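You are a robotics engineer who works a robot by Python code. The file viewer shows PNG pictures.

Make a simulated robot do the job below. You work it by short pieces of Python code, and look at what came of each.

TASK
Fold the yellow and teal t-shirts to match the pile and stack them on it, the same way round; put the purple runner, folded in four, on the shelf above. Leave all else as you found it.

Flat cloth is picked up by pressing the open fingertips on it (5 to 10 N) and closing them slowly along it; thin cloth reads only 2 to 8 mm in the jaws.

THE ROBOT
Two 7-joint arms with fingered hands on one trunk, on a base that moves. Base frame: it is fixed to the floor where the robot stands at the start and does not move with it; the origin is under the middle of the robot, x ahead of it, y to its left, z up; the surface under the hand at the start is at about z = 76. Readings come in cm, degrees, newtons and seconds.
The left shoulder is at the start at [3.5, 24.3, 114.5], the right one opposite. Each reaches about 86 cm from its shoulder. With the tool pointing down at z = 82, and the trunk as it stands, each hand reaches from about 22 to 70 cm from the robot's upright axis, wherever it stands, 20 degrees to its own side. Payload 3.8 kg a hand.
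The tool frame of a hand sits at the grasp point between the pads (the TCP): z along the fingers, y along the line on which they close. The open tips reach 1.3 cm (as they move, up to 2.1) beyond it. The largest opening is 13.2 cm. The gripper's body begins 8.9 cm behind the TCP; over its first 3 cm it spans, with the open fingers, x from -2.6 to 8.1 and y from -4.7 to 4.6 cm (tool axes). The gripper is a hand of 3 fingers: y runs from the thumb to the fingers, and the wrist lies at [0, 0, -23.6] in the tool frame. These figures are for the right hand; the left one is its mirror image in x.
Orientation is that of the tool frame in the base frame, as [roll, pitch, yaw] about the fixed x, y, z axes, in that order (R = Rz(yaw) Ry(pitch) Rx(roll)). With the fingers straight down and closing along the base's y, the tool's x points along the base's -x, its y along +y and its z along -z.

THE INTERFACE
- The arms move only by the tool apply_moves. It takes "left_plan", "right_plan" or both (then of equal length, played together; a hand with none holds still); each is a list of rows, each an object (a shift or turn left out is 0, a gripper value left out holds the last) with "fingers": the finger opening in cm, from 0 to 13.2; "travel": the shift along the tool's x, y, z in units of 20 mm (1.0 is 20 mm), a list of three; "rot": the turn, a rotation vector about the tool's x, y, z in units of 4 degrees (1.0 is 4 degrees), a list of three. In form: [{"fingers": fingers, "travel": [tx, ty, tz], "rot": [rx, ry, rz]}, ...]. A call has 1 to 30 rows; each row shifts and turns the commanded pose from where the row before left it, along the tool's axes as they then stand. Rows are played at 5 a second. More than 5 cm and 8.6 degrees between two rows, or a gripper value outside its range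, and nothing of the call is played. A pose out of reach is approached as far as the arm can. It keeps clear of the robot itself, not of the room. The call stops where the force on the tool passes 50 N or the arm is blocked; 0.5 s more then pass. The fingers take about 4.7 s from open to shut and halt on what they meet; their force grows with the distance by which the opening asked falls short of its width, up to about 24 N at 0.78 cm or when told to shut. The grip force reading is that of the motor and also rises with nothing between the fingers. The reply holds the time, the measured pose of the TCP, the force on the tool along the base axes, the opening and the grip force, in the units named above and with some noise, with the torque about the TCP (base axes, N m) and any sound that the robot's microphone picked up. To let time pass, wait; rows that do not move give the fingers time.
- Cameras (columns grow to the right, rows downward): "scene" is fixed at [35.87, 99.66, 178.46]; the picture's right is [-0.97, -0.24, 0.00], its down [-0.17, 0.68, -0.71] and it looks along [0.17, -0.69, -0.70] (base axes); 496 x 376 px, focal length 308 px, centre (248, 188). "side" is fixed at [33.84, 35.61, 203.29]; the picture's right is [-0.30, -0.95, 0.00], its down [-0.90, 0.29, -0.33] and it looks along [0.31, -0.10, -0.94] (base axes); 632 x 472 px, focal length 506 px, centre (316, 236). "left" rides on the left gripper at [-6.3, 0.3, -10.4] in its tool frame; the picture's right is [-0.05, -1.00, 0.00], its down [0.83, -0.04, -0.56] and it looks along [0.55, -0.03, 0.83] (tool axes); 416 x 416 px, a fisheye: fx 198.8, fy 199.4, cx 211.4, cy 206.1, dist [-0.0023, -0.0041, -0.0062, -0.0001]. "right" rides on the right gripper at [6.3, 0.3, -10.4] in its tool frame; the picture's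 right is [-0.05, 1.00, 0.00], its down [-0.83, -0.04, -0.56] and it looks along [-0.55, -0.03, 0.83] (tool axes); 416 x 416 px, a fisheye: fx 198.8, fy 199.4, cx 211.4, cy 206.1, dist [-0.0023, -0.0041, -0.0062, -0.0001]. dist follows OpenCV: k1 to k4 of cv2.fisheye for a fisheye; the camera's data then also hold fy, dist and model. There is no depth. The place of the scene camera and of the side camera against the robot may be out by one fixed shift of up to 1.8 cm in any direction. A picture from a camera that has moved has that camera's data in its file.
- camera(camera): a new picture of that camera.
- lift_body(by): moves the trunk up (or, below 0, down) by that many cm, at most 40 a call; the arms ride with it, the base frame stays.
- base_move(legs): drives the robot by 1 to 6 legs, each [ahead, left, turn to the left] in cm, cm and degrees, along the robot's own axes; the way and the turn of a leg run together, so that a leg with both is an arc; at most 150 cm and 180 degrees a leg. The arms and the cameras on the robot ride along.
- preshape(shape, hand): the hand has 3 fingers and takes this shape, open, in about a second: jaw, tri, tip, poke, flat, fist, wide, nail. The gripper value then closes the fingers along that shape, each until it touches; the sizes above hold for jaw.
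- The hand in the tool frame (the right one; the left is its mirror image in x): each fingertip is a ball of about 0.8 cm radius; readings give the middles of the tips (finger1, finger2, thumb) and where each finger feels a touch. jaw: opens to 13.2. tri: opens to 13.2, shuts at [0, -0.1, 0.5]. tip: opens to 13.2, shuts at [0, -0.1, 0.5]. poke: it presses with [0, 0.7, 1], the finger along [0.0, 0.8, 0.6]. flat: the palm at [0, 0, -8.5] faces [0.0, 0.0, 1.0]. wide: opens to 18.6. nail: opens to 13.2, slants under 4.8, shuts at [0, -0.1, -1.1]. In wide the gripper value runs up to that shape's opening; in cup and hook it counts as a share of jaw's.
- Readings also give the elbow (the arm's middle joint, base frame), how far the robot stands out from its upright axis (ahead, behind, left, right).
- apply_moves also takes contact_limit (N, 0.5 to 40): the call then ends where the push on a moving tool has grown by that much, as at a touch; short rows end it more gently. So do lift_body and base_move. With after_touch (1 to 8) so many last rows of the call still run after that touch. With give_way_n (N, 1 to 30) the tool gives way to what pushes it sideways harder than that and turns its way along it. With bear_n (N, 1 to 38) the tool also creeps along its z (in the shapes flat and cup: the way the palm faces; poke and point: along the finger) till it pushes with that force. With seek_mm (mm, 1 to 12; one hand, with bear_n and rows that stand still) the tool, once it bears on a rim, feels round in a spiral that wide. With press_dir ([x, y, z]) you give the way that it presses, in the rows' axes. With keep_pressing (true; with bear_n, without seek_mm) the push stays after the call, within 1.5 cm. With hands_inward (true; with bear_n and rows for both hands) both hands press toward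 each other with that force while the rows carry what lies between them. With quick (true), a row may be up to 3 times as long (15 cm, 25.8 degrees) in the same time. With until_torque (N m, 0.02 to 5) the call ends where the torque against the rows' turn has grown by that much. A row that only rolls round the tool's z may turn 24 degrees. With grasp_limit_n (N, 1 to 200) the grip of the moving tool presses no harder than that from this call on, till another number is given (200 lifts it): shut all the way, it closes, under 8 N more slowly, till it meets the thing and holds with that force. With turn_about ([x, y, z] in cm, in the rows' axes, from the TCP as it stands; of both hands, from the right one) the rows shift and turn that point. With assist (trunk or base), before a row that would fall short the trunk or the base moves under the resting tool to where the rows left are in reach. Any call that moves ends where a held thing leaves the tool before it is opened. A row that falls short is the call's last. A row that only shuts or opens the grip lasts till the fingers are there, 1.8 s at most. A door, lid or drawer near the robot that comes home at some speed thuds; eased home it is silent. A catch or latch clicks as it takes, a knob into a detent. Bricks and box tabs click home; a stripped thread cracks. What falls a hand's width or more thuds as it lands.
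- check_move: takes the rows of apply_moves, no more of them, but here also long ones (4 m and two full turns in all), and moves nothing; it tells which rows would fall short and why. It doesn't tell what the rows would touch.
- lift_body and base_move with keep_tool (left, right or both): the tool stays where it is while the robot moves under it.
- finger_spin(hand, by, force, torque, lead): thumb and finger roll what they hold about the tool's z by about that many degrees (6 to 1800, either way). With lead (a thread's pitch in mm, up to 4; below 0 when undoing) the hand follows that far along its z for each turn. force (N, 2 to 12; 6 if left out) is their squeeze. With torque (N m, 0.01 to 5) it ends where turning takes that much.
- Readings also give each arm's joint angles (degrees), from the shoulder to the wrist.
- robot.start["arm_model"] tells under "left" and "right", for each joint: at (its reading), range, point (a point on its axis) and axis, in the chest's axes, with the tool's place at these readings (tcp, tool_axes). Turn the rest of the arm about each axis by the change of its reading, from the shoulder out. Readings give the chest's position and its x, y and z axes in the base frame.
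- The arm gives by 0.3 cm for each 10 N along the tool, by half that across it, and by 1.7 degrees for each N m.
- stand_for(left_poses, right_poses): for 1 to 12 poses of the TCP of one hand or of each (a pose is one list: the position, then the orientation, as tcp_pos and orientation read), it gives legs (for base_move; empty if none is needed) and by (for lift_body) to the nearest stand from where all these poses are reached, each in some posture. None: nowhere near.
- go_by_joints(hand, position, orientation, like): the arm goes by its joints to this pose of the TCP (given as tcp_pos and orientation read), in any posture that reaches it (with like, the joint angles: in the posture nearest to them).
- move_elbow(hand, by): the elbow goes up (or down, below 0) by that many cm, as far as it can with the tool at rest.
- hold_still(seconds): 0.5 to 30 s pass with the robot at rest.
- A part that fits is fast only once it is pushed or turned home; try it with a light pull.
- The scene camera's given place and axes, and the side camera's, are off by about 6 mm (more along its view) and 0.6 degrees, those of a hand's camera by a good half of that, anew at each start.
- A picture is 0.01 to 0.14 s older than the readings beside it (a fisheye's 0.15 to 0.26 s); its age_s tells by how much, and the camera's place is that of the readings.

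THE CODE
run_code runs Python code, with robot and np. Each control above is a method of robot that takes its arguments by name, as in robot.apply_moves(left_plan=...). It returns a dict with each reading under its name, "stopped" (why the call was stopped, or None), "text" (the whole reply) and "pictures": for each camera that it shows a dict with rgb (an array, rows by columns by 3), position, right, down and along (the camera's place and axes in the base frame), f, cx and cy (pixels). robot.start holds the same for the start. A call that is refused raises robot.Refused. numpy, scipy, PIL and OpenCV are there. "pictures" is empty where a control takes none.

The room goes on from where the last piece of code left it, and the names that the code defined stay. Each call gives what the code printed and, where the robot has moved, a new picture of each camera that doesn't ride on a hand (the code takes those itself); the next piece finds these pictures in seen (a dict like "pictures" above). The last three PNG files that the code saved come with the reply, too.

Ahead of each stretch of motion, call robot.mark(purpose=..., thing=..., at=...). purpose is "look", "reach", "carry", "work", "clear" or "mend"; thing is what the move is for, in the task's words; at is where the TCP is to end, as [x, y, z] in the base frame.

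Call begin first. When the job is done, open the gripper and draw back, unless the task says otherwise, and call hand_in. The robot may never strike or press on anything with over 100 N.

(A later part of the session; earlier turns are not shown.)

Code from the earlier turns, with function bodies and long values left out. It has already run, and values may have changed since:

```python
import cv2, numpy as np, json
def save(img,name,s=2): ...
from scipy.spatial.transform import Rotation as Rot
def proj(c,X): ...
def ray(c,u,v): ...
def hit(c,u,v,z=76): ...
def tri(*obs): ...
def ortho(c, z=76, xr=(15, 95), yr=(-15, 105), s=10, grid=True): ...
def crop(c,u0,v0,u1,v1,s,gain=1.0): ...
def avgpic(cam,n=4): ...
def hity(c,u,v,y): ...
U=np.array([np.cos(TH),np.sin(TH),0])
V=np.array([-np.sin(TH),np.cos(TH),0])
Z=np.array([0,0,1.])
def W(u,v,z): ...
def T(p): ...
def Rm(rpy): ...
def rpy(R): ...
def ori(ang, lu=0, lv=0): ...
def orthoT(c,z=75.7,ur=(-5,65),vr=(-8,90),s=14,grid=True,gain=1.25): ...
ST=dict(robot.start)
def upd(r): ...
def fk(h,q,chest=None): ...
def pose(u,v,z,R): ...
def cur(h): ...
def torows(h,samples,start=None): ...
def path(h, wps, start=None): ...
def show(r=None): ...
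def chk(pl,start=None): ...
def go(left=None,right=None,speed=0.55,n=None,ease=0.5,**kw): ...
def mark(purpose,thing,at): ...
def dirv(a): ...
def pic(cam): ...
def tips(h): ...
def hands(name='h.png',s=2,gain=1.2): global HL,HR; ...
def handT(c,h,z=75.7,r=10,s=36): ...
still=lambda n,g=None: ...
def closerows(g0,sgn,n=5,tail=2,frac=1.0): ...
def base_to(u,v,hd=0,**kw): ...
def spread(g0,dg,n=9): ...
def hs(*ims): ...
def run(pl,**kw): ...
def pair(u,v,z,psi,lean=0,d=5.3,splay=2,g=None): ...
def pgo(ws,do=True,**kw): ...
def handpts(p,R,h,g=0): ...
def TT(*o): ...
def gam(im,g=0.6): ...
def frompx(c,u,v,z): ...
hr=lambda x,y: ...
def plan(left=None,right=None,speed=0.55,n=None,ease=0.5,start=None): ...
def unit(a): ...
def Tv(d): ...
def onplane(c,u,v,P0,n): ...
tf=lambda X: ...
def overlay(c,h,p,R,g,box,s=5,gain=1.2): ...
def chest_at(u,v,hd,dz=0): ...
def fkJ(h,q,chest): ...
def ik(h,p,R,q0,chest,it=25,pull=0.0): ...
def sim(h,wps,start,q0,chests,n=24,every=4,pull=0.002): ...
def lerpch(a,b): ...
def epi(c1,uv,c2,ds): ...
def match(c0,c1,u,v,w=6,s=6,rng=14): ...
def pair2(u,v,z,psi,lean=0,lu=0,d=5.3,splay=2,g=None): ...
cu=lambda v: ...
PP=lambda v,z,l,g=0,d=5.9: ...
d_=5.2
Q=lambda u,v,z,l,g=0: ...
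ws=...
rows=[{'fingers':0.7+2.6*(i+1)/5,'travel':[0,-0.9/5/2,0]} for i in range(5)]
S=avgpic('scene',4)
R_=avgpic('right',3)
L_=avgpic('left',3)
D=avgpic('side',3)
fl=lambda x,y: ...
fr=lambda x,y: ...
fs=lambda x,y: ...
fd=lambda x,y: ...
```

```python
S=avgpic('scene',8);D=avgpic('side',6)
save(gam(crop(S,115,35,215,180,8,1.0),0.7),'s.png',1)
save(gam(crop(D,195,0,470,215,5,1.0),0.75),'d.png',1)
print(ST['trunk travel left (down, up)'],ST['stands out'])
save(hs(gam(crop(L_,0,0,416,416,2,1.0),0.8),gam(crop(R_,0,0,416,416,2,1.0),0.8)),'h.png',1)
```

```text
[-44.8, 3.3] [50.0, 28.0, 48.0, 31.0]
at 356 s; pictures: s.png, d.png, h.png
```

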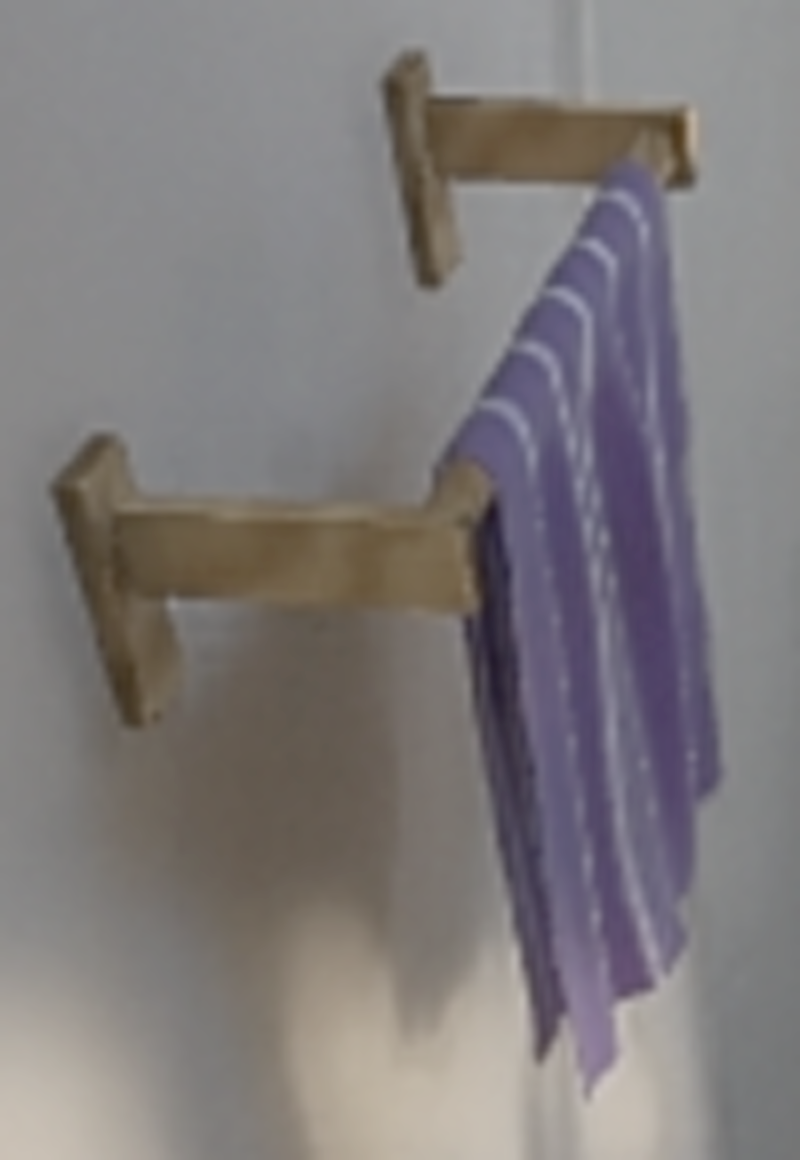

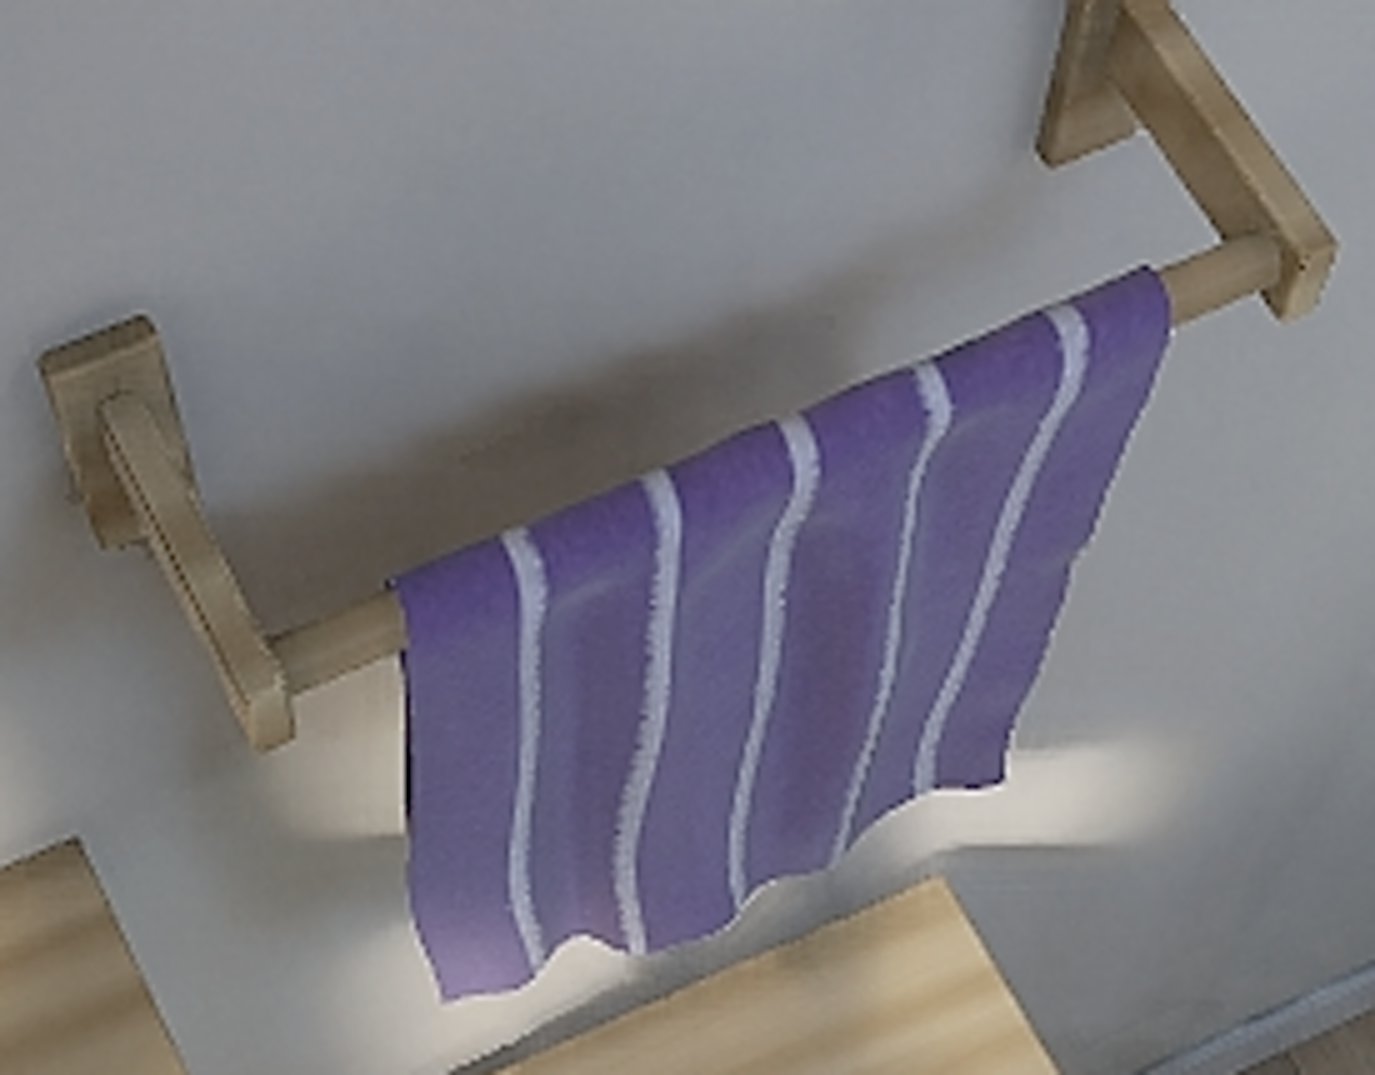

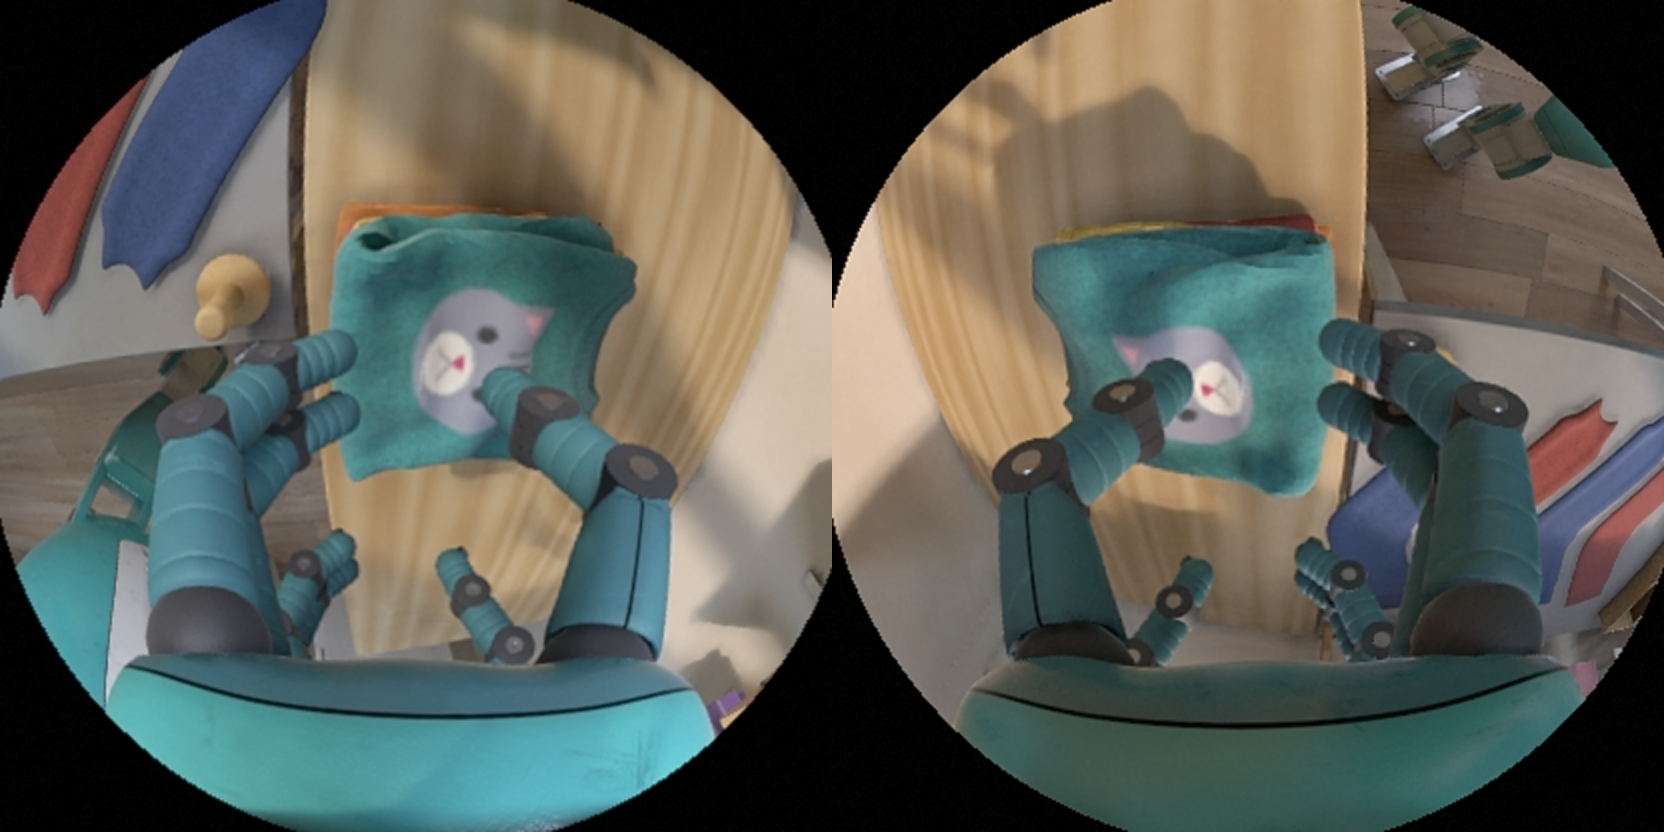

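```python
fs=lambda x,y:(115+(x+.5)/8-.5,35+(y+.5)/8-.5);fd=lambda x,y:(195+(x+.5)/5-.5,(y+.5)/5-.5)
print('front L',TT((S,*fs(588,1098)),(D,*fd(443,1000))))
print('front R',TT((S,*fs(716,795)),(D,*fd(1005,782))))
print('top L',TT((S,*fs(470,458)),(D,*fd(400,600))),'top R',TT((S,*fs(635,158)),(D,*fd(1160,283))))
for i,(a,b) in enumerate([((492,405),(524,552)),((530,344),(664,492)),((560,290),(800,437)),((595,243),(935,387)),((618,195),(1070,328))]):print('stripe',i,TT((S,*fs(*a)),(D,*fd(*b))))
print('bracket L tip',TT((S,*fs(470,520)),(D,*fd(250,706))),'R',TT((S,*fs(688,110)),(D,*fd(1305,258))))
for v in (29,30,31,32): print('back L at v',v,T(onplane(S,*fs(540,1063),W(0,v,0),V)).round(1),'front',T(onplane(S,*fs(588,1098),W(0,v,0),V)).round(1))
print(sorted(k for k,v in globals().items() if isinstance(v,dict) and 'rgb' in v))
```

```text
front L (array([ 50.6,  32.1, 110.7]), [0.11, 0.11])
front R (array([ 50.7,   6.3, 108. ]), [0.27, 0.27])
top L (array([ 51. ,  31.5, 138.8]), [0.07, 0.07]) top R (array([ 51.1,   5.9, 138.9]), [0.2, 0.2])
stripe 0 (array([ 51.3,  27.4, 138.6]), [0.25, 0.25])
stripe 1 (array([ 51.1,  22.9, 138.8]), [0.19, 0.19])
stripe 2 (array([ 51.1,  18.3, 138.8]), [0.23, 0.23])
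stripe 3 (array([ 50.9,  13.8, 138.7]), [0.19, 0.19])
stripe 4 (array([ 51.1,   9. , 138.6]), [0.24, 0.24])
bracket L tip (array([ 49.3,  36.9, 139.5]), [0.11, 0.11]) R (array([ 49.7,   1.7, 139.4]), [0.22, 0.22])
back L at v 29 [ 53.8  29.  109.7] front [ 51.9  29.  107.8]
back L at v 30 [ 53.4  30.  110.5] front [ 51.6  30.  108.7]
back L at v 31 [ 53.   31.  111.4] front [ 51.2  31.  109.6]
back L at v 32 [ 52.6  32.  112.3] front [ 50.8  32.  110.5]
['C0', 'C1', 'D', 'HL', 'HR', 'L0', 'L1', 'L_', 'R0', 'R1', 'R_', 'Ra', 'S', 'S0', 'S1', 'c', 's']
at 356 s; pictures: none, as the robot has not moved
```

```python
def RP(u,v,z,pitch,d=9.8,g=None,psi=0,toe=0):
    # pair holding an edge along V (turned by psi); thumbs far/up; tool pitched 'pitch' deg below horizontal toward +U
    Rz=Rot.from_rotvec(np.radians(psi)*Z).as_matrix();c=W(u,v,z);out=[]
    for sg in (1,-1):
        R=ori(180,-(90-pitch),0)
        R=R@Rot.from_rotvec([0,np.radians(sg*toe),0]).as_matrix()
        out.append((c+Rz@(sg*d*V),Rz@R,g))
    return out
print([Tv(x[1][:,2]).round(2) for x in RP(50,19,138,30,toe=8)])
ch=chest_at(-19.3,21.5,0)
qs={h:np.array(ST[h+'_joint angles'],float) for h in ('left','right')}
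st={}
for h in qs:
    out=fkJ(h,qs[h],ch); 
    st[h]=(out[0],out[1]); print(h,T(out[0]).round(1))
ws=[RP(27,26,108,65,d=7,g=4),RP(34,21,128,45,d=9,g=4.5),RP(43,19.2,142.4,30,g=5),RP(51.1,19.2,137.7,30,g=5)]
for i,h in enumerate(('left','right')):
    qs[h]=sim(h,[w[i] for w in ws],st[h],qs[h],ch,n=28,every=4)
```

```text
[array([ 0.86, -0.14, -0.5 ]), array([ 0.86,  0.14, -0.5 ])]
left [24.7 35.1 94.4]
right [18.8 26.5 94.4]
  l 3 [ 25.  34. 100.] [142, 65, -120, 125, -82, 51, 62] err 0.0 0 elb [  7.  61. 136.] wr [ 19.  37. 122.]
  l 7 [ 27.  33. 107.] [150, 63, -117, 123, -81, 58, 79] err 0.0 0 elb [  5.  59. 139.] wr [ 17.  34. 128.]
  l 11 [ 29.  32. 115.] [156, 62, -112, 117, -80, 65, 80] err 0.0 0 elb [  3.  58. 141.] wr [ 16.  32. 135.]
  l 15 [ 33.  30. 125.] [159, 60, -107, 105, -81, 71, 74] err 0.0 0 elb [  3.  57. 143.] wr [ 17.  30. 142.]
  l 19 [ 37.  30. 135.] [159, 56, -102, 89, -84, 74, 65] err 0.0 0 elb [  3.  54. 143.] wr [ 19.  30. 150.]
  l 23 [ 43.  29. 142.] [157, 49, -99, 70, -89, 72, 55] err 0.0 0 elb [  5.  51. 143.] wr [ 22.  29. 154.]
  l 27 [ 51.  29. 138.] [147, 42, -100, 57, -92, 63, 50] err 0.0 0 elb [  9.  48. 140.] wr [ 31.  29. 150.]
  r 3 [ 23.  23. 100.] [118, 37, -79, 111, 87, -89, -62] err 0.0 0 elb [ 17.  -5. 126.] wr [ 16.  24. 123.]
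  r 7 [ 27.  19. 107.] [121, 47, -76, 113, 87, -89, -85] err 0.0 0 elb [ 15. -10. 129.] wr [ 17.  20. 129.]
  r 11 [ 30.  16. 115.] [126, 55, -73, 111, 87, -92, -95] err 0.0 0 elb [ 12. -13. 132.] wr [ 17.  16. 135.]
  r 15 [ 33.  13. 125.] [132, 59, -70, 105, 85, -93, -105] err 0.0 0 elb [ 10. -15. 134.] wr [ 17.  13. 142.]
  r 19 [ 37.  11. 135.] [137, 58, -69, 91, 80, -92, -118] err 0.0 0 elb [  9. -14. 137.] wr [ 19.  11. 150.]
  r 23 [ 43.   9. 142.] [140, 54, -70, 74, 73, -86, -129] err 0.0 0 elb [  9. -12. 138.] wr [ 22.   9. 154.]
  r 27 [ 51.   9. 138.] [134, 48, -73, 62, 70, -75, -134] err 0.0 0 elb [ 12.  -9. 135.] wr [ 31.   9. 150.]
at 356 s; pictures: none, as the robot has not moved
```

```python
mark('reach','purple runner',W(43.7,29,142.9))
r=base_to(-19.6,21.8,0)
ws=[RP(28,26,108,66,d=7,g=4),RP(35,21,128,47,d=9,g=4.2),RP(43.7,19.2,142.9,35,g=4.4)]
pgo(ws,do=False,n=22);r=pgo(ws,n=22);show()
S=avgpic('scene',4);R_=avgpic('right',4);L_=avgpic('left',4);D=avgpic('side',3)
save(hs(gam(crop(L_,0,0,416,416,2.2,1.0),0.8),gam(crop(R_,0,0,416,416,2.2,1.0),0.8)),'h.png',1)
```

```text
leg [ -0.8 -17.4 -35.1] None
every row is in reach
left fingertips at the last pose, as now bent (base frame): [[66.1, 26.7, 140.2], [66.4, 24.4, 140.3], [69.3, 26.0, 145.0]]
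right fingertips at the last pose, as now bent (base frame): [[69.4, 5.0, 140.2], [68.9, 7.4, 140.3], [72.3, 6.6, 145.0]]
left uvz [ 43.7  29.  142.8] ang 180 lean u -55 v 0 gap 4.43 grip 0.1 F [0.1, 0.4, 0.3] elb [  6.  48. 143.] q [154, 43, -97, 57, -84, 75, 46]
right uvz [ 43.8   9.5 142.8] ang -179 lean u -55 v 0 gap 4.21 grip 0.1 F [-0.9, 0.4, 0.1] elb [  9.  -9. 139.] q [141, 50, -71, 63, 76, -87, -136]
t 363.1 stopped None base [-19.9  21.7] 0.0 chest [-18.8  21.8 115.4]
at 363 s; pictures: scene, side, h.png
```

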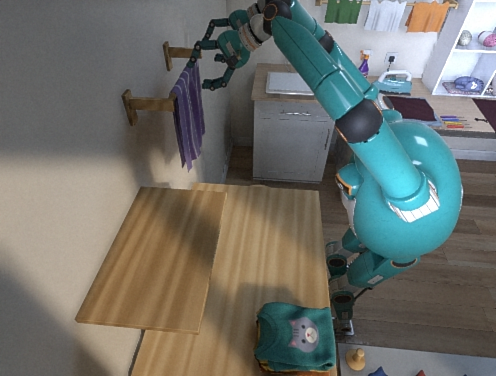

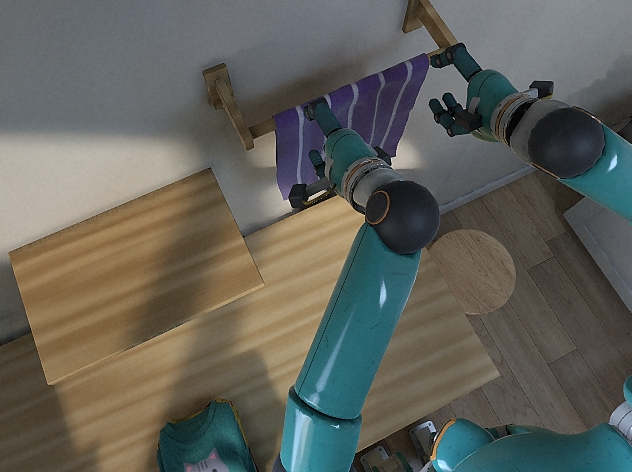

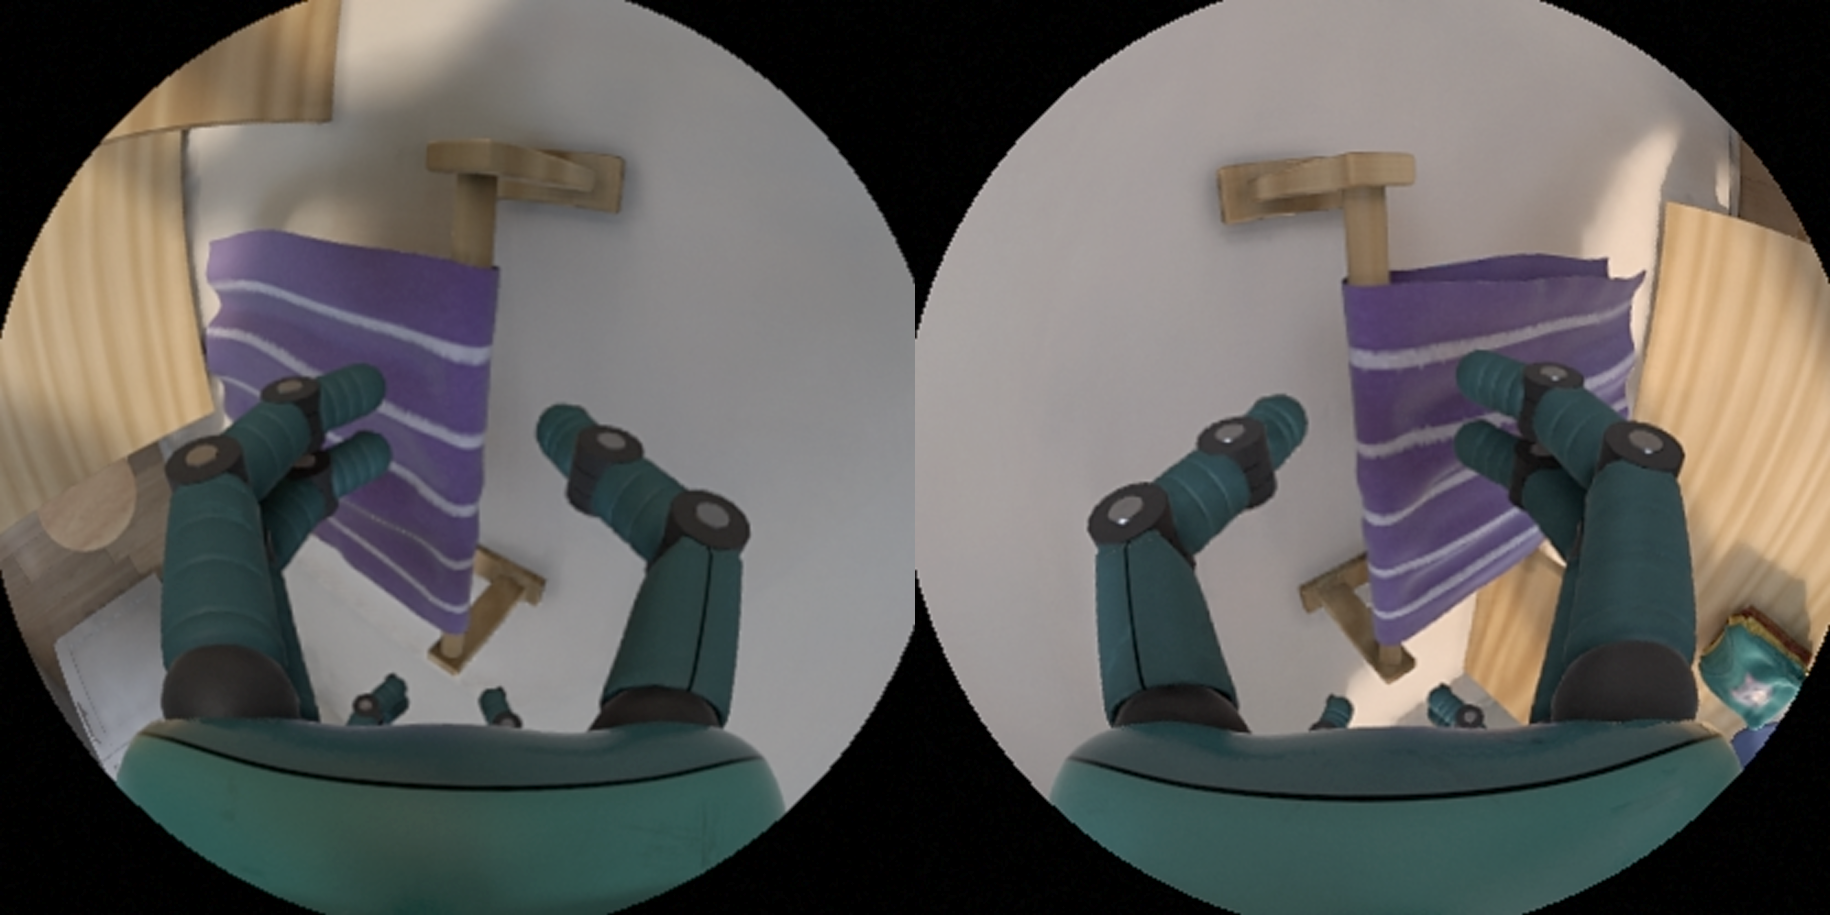

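```python
k=915/416
fl=lambda x,y:((x+.5)/k-.5,(y+.5)/k-.5);fr=lambda x,y:((x-915+.5)/k-.5,(y+.5)/k-.5)
print('rod at L edge',TT((L_,*fl(473,266)),(R_,*fr(1389,645))),'R edge',TT((L_,*fl(452,633)),(R_,*fr(1367,285))))
for a,b in [((488,356),(1376,613)),((481,440),(1371,573)),((475,509),(1366,519)),((471,568),(1359,449)),((468,611),(1351,356))]:print('stripe top',TT((L_,*fl(*a)),(R_,*fr(*b))))
print('front R bottom',TT((R_,*fr(1645,271)),(D,395.6,156)),'front L bottom',TT((L_,*fl(210,241)),(D,283.2,199.6)))
for u in (51,52,53,54): print('back R',u,T(onplane(R_,*fr(1608,258),W(u,0,0),U)).round(1))
save(hs(gam(crop(R_,270,95,350,175,10,1.0),0.8),gam(crop(L_,75,85,155,165,10,1.0),0.8)),'h.png',1)
for h,c,uv in (('left',L_,fl(470,356)),('right',R_,fr(1370,356))):
    p,R=cur(h)
    x=onplane(c,*uv,W(51.1,0,0),U);print(h,T(x).round(2),(R.T@(x-p)).round(2))
```

```text
rod at L edge (array([ 50. ,  32.5, 138.8]), [0.17, 0.17]) R edge (array([ 50.4,   6.9, 138.5]), [0.21, 0.21])
stripe top (array([ 50.7,  28.5, 139.3]), [0.11, 0.11])
stripe top (array([ 50.7,  24.2, 139.3]), [0.16, 0.16])
stripe top (array([ 50.8,  19.6, 139.3]), [0.17, 0.17])
stripe top (array([ 50.6,  14.9, 139.4]), [0.16, 0.16])
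stripe top (array([ 50.8,  10.1, 139.4]), [0.13, 0.13])
front R bottom (array([ 49.1,   7.9, 112. ]), [0.33, 0.33]) front L bottom (array([ 45.4,  33.7, 123.4]), [0.18, 0.18])
back R 51 [ 51.    7.1 116.4]
back R 52 [ 52.    7.3 114.3]
back R 53 [ 53.    7.6 112.3]
back R 54 [ 54.    7.8 110.3]
left [ 51.1   28.05 137.96] [ 0.93 -0.3   8.85]
right [ 51.1   10.45 138.33] [-0.97 -0.51  8.61]
at 363 s; pictures: h.png
```

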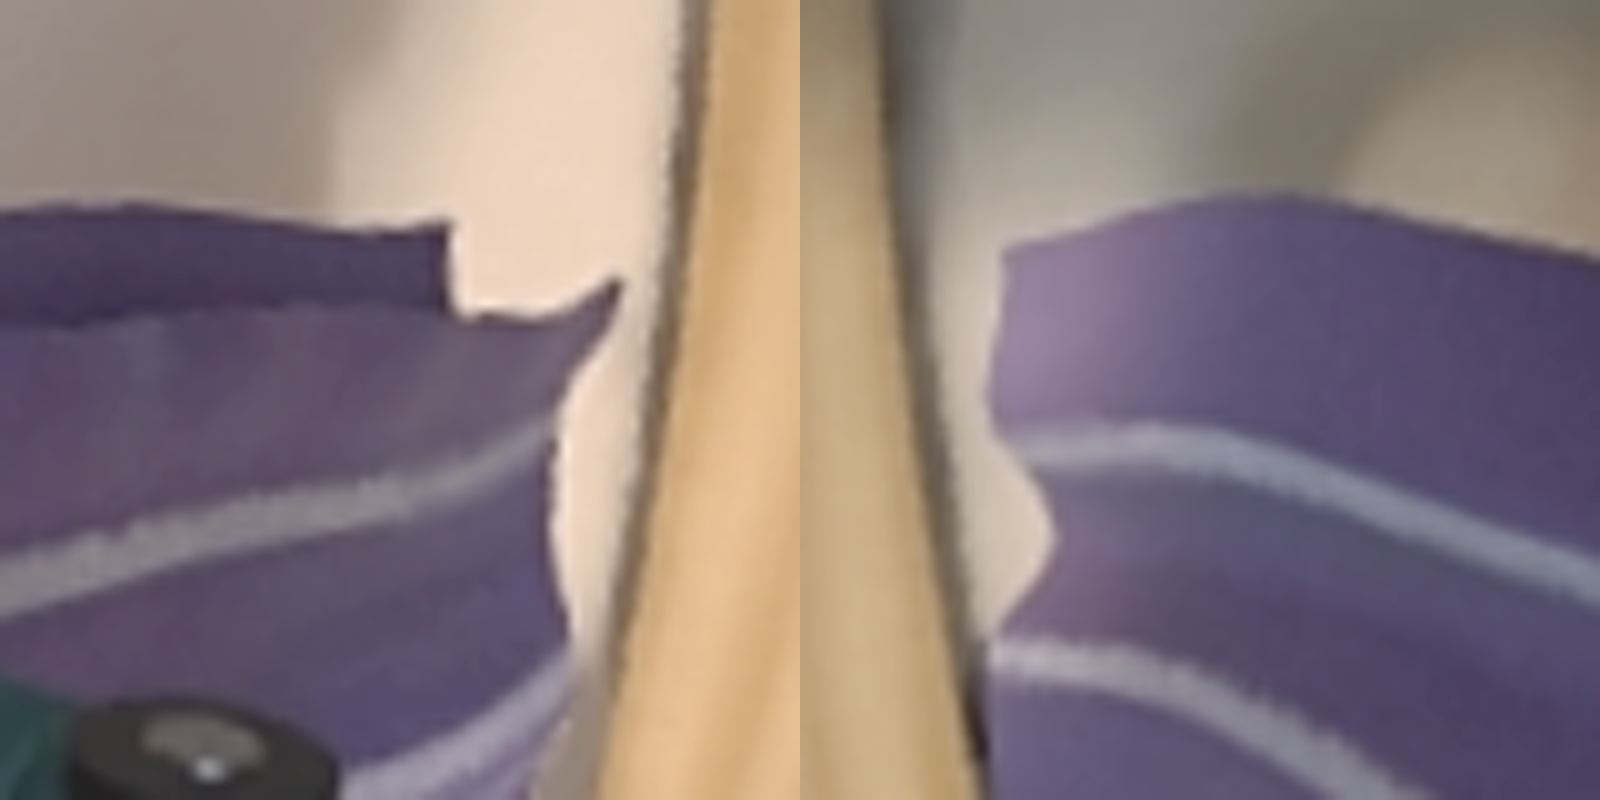

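```python
L0,R0=L_,R_
zd=np.array([np.cos(np.radians(37)),-np.sin(np.radians(37))])
ax=np.array([50.2,138.5]);t=ax-3.6*zd
P=RP(t[0],19.7,t[1],37,g=4.2)
mark('reach','purple runner',W(ax[0],29.5,ax[1]))
r=pgo([P],n=5);show()
R_=avgpic('right',4);L_=avgpic('left',4)
def ov(c,h):
    im=gam(crop(c,130,60,290,260,5,1.0),0.8).copy()
    for v in np.arange(0,38,0.25):
        for dy,col in ((0,(255,0,0)),(0.95,(255,255,0)),(-0.95,(255,255,0))):
            q=proj(c,W(ax[0]+dy*0.6,v,ax[1]+dy*0.8));cv2.circle(im,(int((q[0]-130+.5)*5),int((q[1]-60+.5)*5)),1,col,-1)
    for v in (28.5,24.2,14.9,10.1):
        q=proj(c,W(50.7,v,139.35));cv2.circle(im,(int((q[0]-130+.5)*5),int((q[1]-60+.5)*5)),5,(0,255,0),1)
    return im
save(hs(ov(L_,'left'),ov(R_,'right')),'h.png',1)
```

```text
left uvz [ 47.3  29.5 140.7] ang -180 lean u -54 v -0 gap 4.18 grip 0.0 F [0.1, 0.2, 0.6] elb [  8.  46. 141.] q [150, 40, -97, 50, -84, 73, 42]
right uvz [ 47.3   9.8 140.7] ang 180 lean u -53 v -0 gap 4.14 grip 0.0 F [-0.3, 0.6, 0.4] elb [ 11.  -7. 137.] q [138, 45, -71, 54, 76, -84, -141]
t 364.6 stopped None base [-19.9  21.7] 0.0 chest [-18.9  21.8 115.4]
at 365 s; pictures: scene, side, h.png
```

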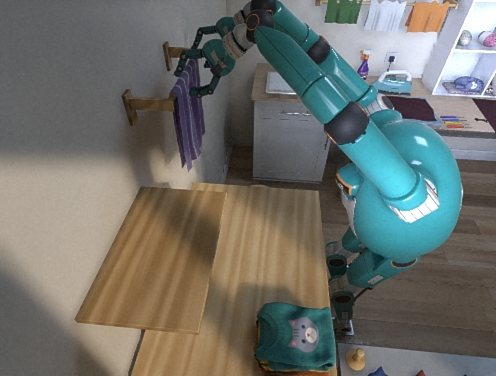

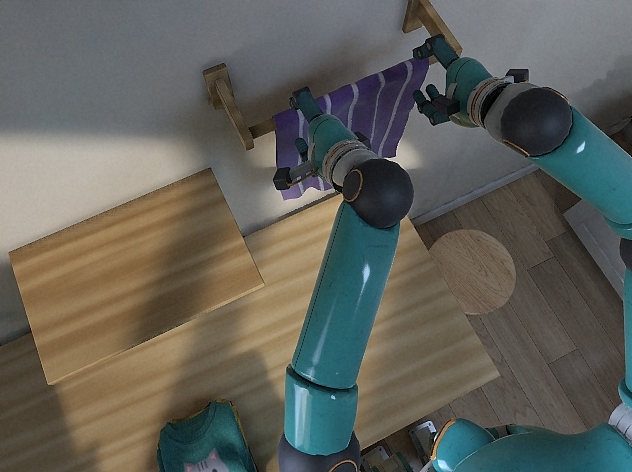

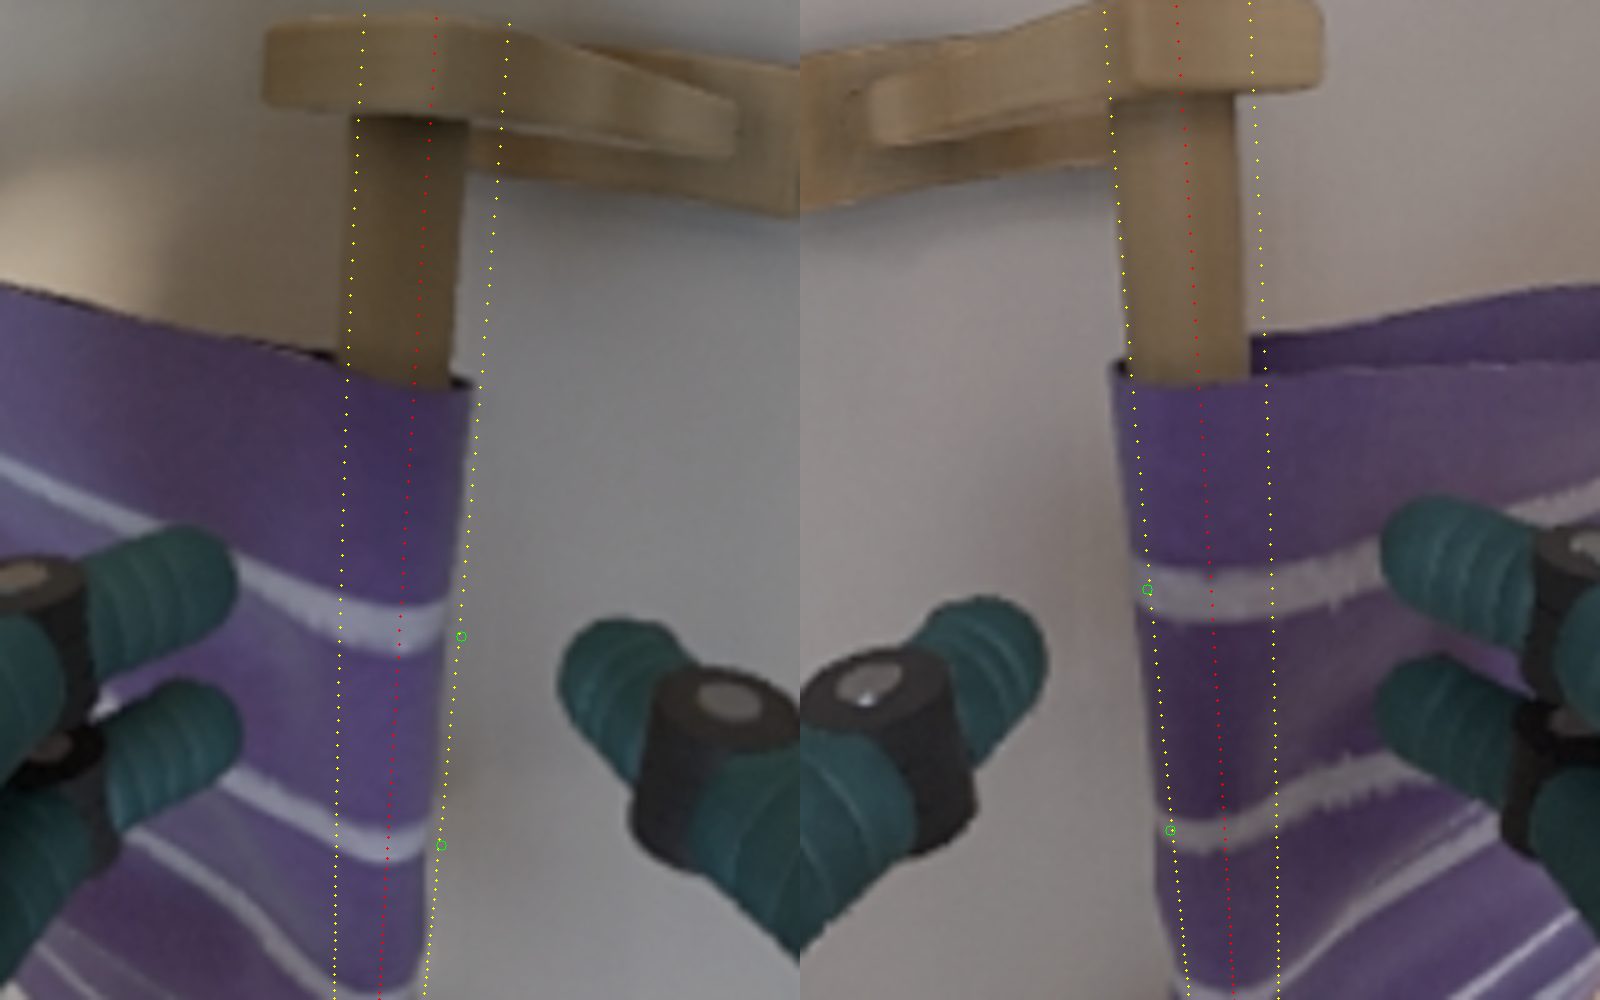

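```python
pl_,Rl=cur('left');pr_,Rr=cur('right')
r=go([(pl_+Rl@np.array([0,0.25,3.6]),Rl,4.0)],[(pr_+Rr@np.array([0,-0.1,3.5]),Rr,4.0)],n=5,contact_limit=5);show()
rows=[{'fingers':g} for g in (3.2,2.4,1.2,0,0,0)]
r=upd(robot.apply_moves(left_plan=rows,right_plan=rows,grasp_limit_n=8));show()
R_=avgpic('right',3);L_=avgpic('left',3)
save(hs(gam(crop(L_,130,80,290,280,5,1.0),0.8),gam(crop(R_,130,80,290,280,5,1.0),0.8)),'h.png',1)
print(r['text'][:900])
```

```text
left uvz [ 50.1  29.5 138.4] ang -180 lean u -54 v -0 gap 4.03 grip 0.1 F [0.1, 0.3, 0.7] elb [  9.  45. 139.] q [146, 37, -97, 45, -85, 70, 41]
right uvz [ 50.1   9.8 138.7] ang 180 lean u -53 v -0 gap 3.96 grip 0.0 F [-0.5, 0.5, 0.0] elb [ 12.  -6. 136.] q [136, 43, -71, 49, 74, -80, -143]
t 366.6 stopped None base [-19.9  21.7] 0.0 chest [-18.9  21.8 115.4]
left uvz [ 50.   29.5 138.4] ang -180 lean u -54 v -0 gap 1.66 grip 8.1 F [-0.8, 0.0, 2.0] elb [  9.  45. 140.] q [146, 37, -97, 45, -85, 70, 41]
right uvz [ 50.1   9.8 138.8] ang -180 lean u -53 v -0 gap 1.8 grip 7.4 F [0.1, 0.3, 2.5] elb [ 12.  -5. 136.] q [136, 42, -71, 49, 74, -80, -143]
t 369.6 stopped None base [-19.9  21.7] 0.0 chest [-18.9  21.8 115.4]
time_s: 369.6
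left_tcp_pos: [73.59, 27.07, 138.42]
left_orientation: [-126.4, -0.1, -81.4]
left_wrist_force: [-0.8, 0.0, 2.0]
left_mean force: [-0.24, 0.11, 1.13]
left_wrist_torque: [-0.02, 0.12, -0.05]
left_finger_gap: 1.66
left_gripper_force: 8.1
left_shape: jaw
left_fingertips: [[-1.16, 1.76, 0.48], [1.17, 1.6, 0.46], [-0.01, -1.76, 0.31]]
left_joint angles: [146.3, 37.3, -97.2, 45.4, -85.0, 70.1, 40.6]
left_elbow: [30.91, 36.8, 139.6]
right_tcp_pos: [76.55, 7.65, 138.75]
right_orientation: [-126.8, 0.0, -81.5]
right_wrist_force: [0.1, 0.3, 2.5]
right_mean force: [-0.3, 0.44, 1.09]
right_wrist_torque: [-0.05, -0.04, -0.04]
right_finger_gap: 1.8
right_gripper_force: 7.4
right_shape: jaw
right_fingertips: [[1.21, 1.72, 0.47], [-1.16, 1.71, 0.41], [-0.06, -1.79, 0.44]]
right_joint angles: [135.9, 42.5, -70.9, 49.1, 74.4, -80.3, -143.0]
right_elbow: [40.68, -13.11, 136.31]
left joints all
at 370 s; pictures: scene, side, h.png
```

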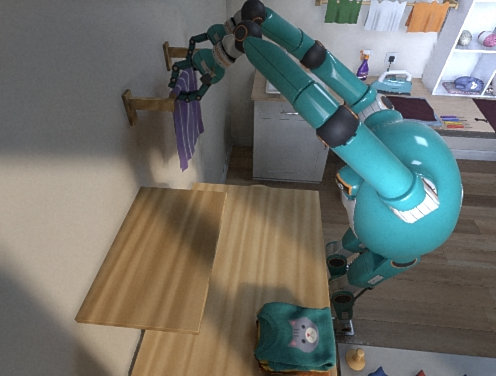

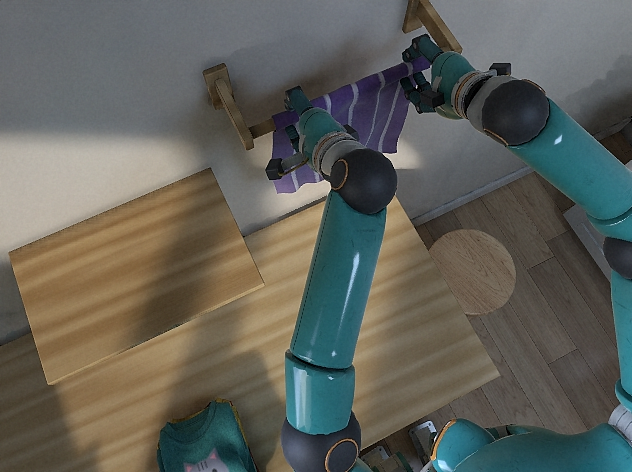

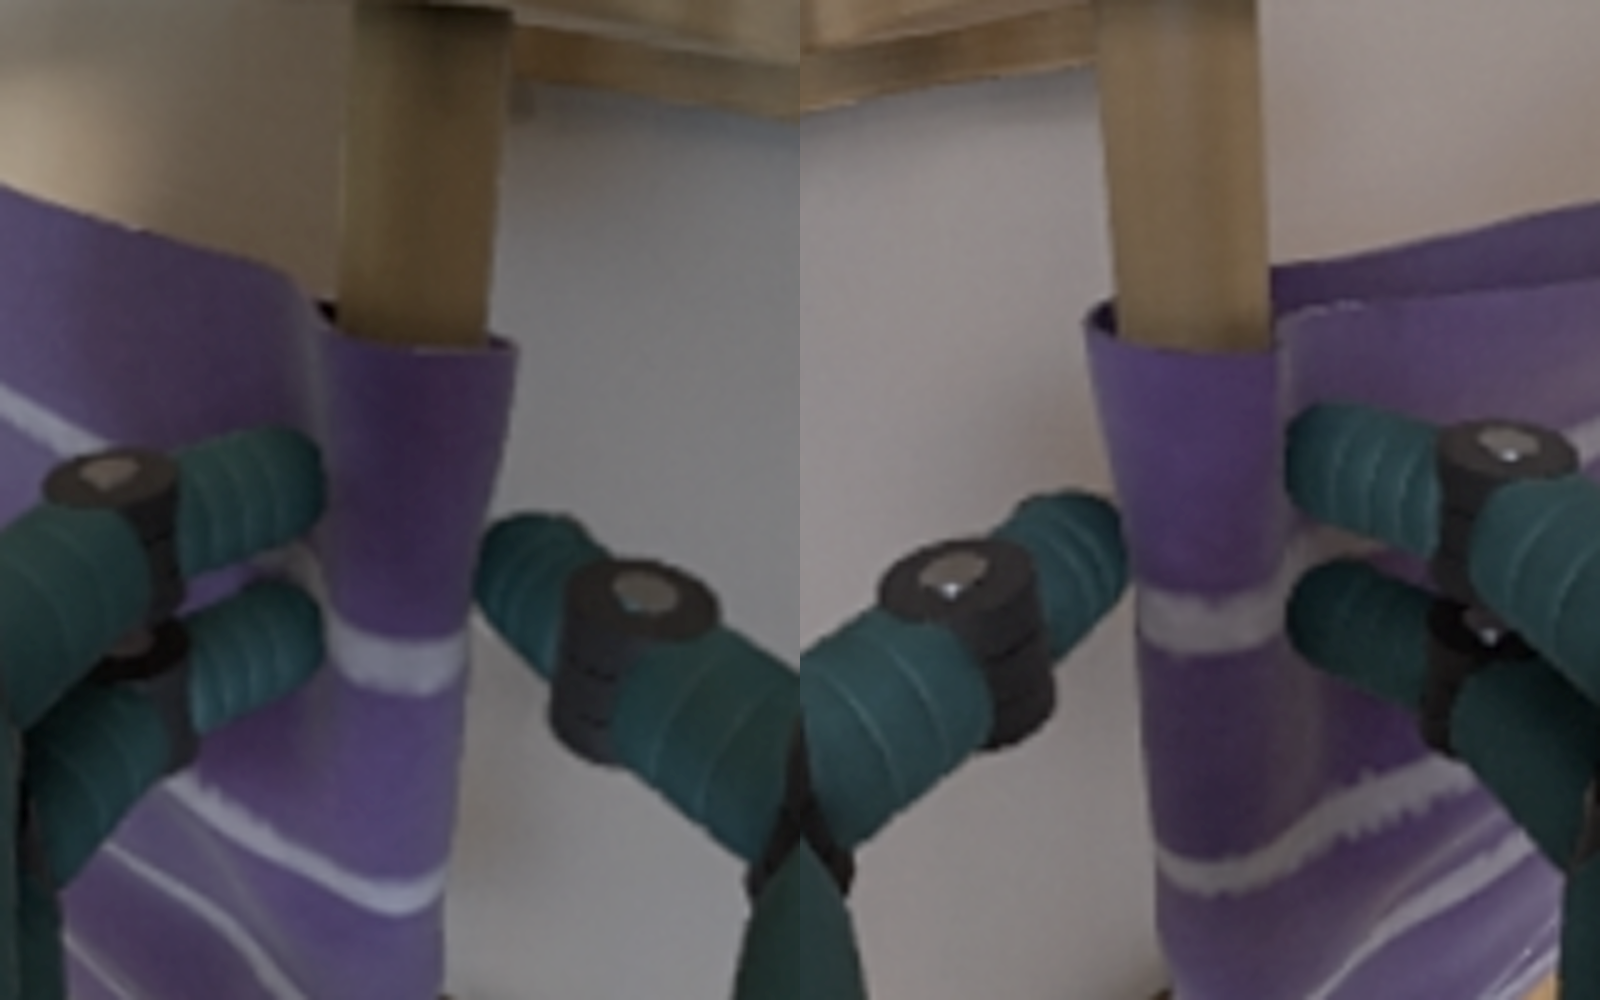

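```python
mark('work','purple runner',W(48.1,29.5,140))
rows=[{'fingers':0.0,'travel':[0,0,-0.16/2]} for i in range(15)]
r=upd(robot.apply_moves(left_plan=rows,right_plan=rows,grasp_limit_n=8,contact_limit=18));show()
R_=avgpic('right',3);L_=avgpic('left',3)
save(hs(gam(crop(L_,130,80,290,280,5,1.0),0.8),gam(crop(R_,130,80,290,280,5,1.0),0.8)),'h.png',1)
```

```text
left uvz [ 48.1  29.5 139.8] ang -180 lean u -54 v -0 gap 0.61 grip 8.1 F [0.4, 0.3, 0.2] elb [  8.  46. 141.] q [149, 39, -97, 49, -85, 72, 42]
right uvz [ 48.2   9.8 140.1] ang 180 lean u -53 v -0 gap 0.43 grip 7.6 F [-0.2, 0.6, 0.1] elb [ 11.  -6. 137.] q [137, 44, -70, 52, 75, -83, -142]
t 373.5 stopped None base [-19.9  21.7] 0.0 chest [-18.8  21.8 115.4]
at 374 s; pictures: scene, side, h.png
```

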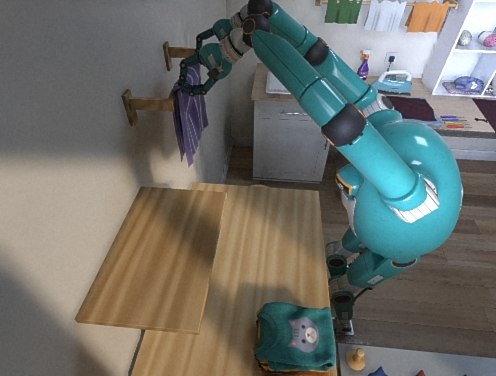

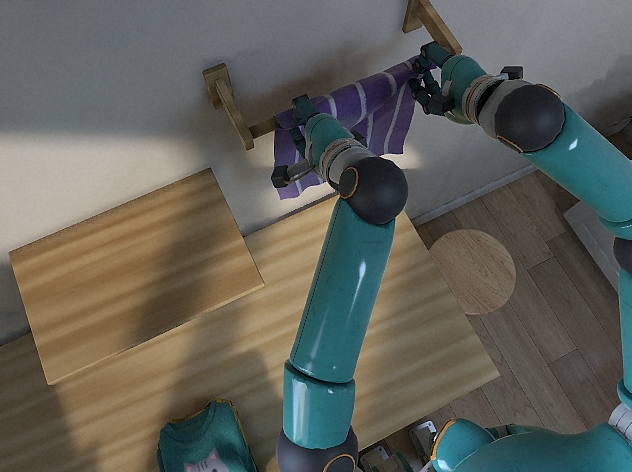

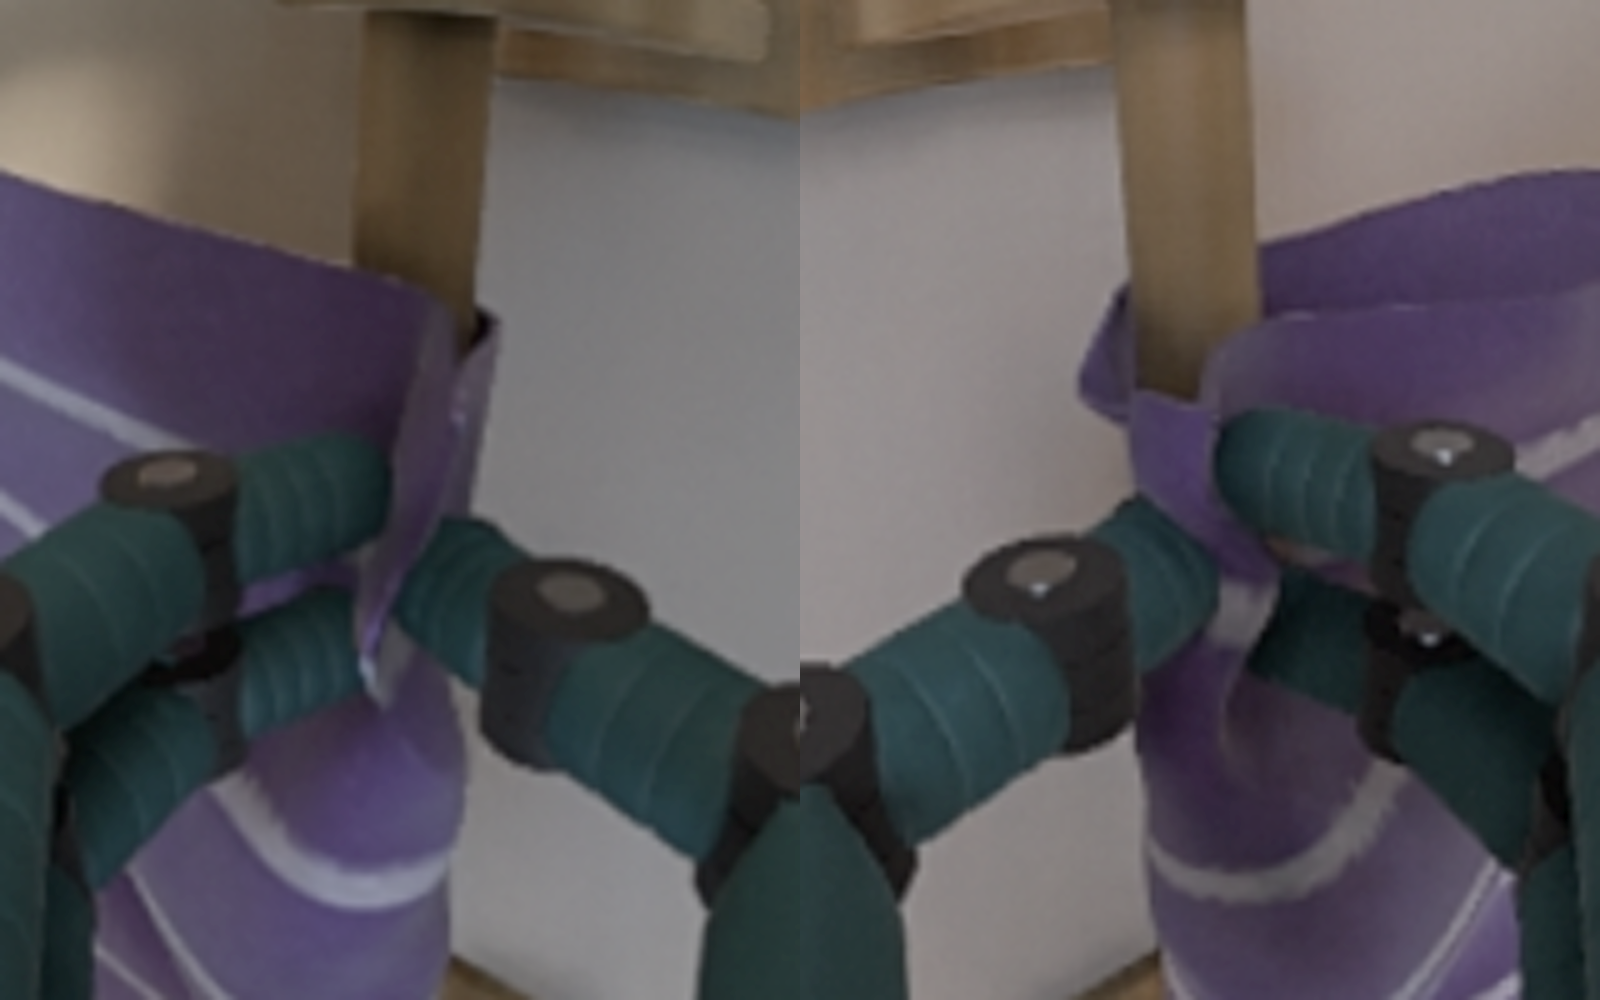

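```python
mark('carry','purple runner',W(20,29.5,139))
r=upd(robot.apply_moves(left_plan=[{'fingers':0.0}],right_plan=[{'fingers':0.0}],grasp_limit_n=200))
ws=[RP(43,19.7,142.8,38,g=0,d=9.85),RP(33,19.7,142.3,40,g=0,d=9.85),RP(21,19.7,139,42,g=0,d=9.85)]
pgo(ws,do=False,n=20);r=pgo(ws,n=20,contact_limit=None) if False else pgo(ws,n=22);show()
S=avgpic('scene',4);R_=avgpic('right',3);L_=avgpic('left',3);D=avgpic('side',3)
save(gam(crop(S,150,40,370,260,4.5,1.0),0.8),'s.png',1)
save(hs(gam(crop(L_,0,0,416,416,2.2,1.0),0.8),gam(crop(R_,0,0,416,416,2.2,1.0),0.8)),'h.png',1)
```

```text
every row is in reach
left fingertips at the last pose, as now bent (base frame): [[44.5, 24.1, 138.3], [44.8, 21.7, 138.2], [45.4, 23.0, 139.4]]
right fingertips at the last pose, as now bent (base frame): [[47.7, 2.3, 138.4], [47.4, 4.7, 138.3], [48.1, 3.6, 139.3]]
left uvz [ 21.   29.5 139.1] ang -180 lean u -48 v -0 gap 0.43 grip 24.0 F [0.3, 0.2, 0.3] elb [  0.  57. 144.] q [159, 61, -77, 101, -79, 99, 75]
right uvz [ 21.    9.9 139.1] ang 180 lean u -48 v -0 gap 0.29 grip 24.1 F [-0.3, 0.3, 0.0] elb [  3. -16. 141.] q [148, 65, -62, 104, 97, -108, -107]
t 379.5 stopped None base [-19.9  21.7] 0.0 chest [-18.8  21.8 115.4]
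at 380 s; pictures: scene, side, s.png, h.png
```

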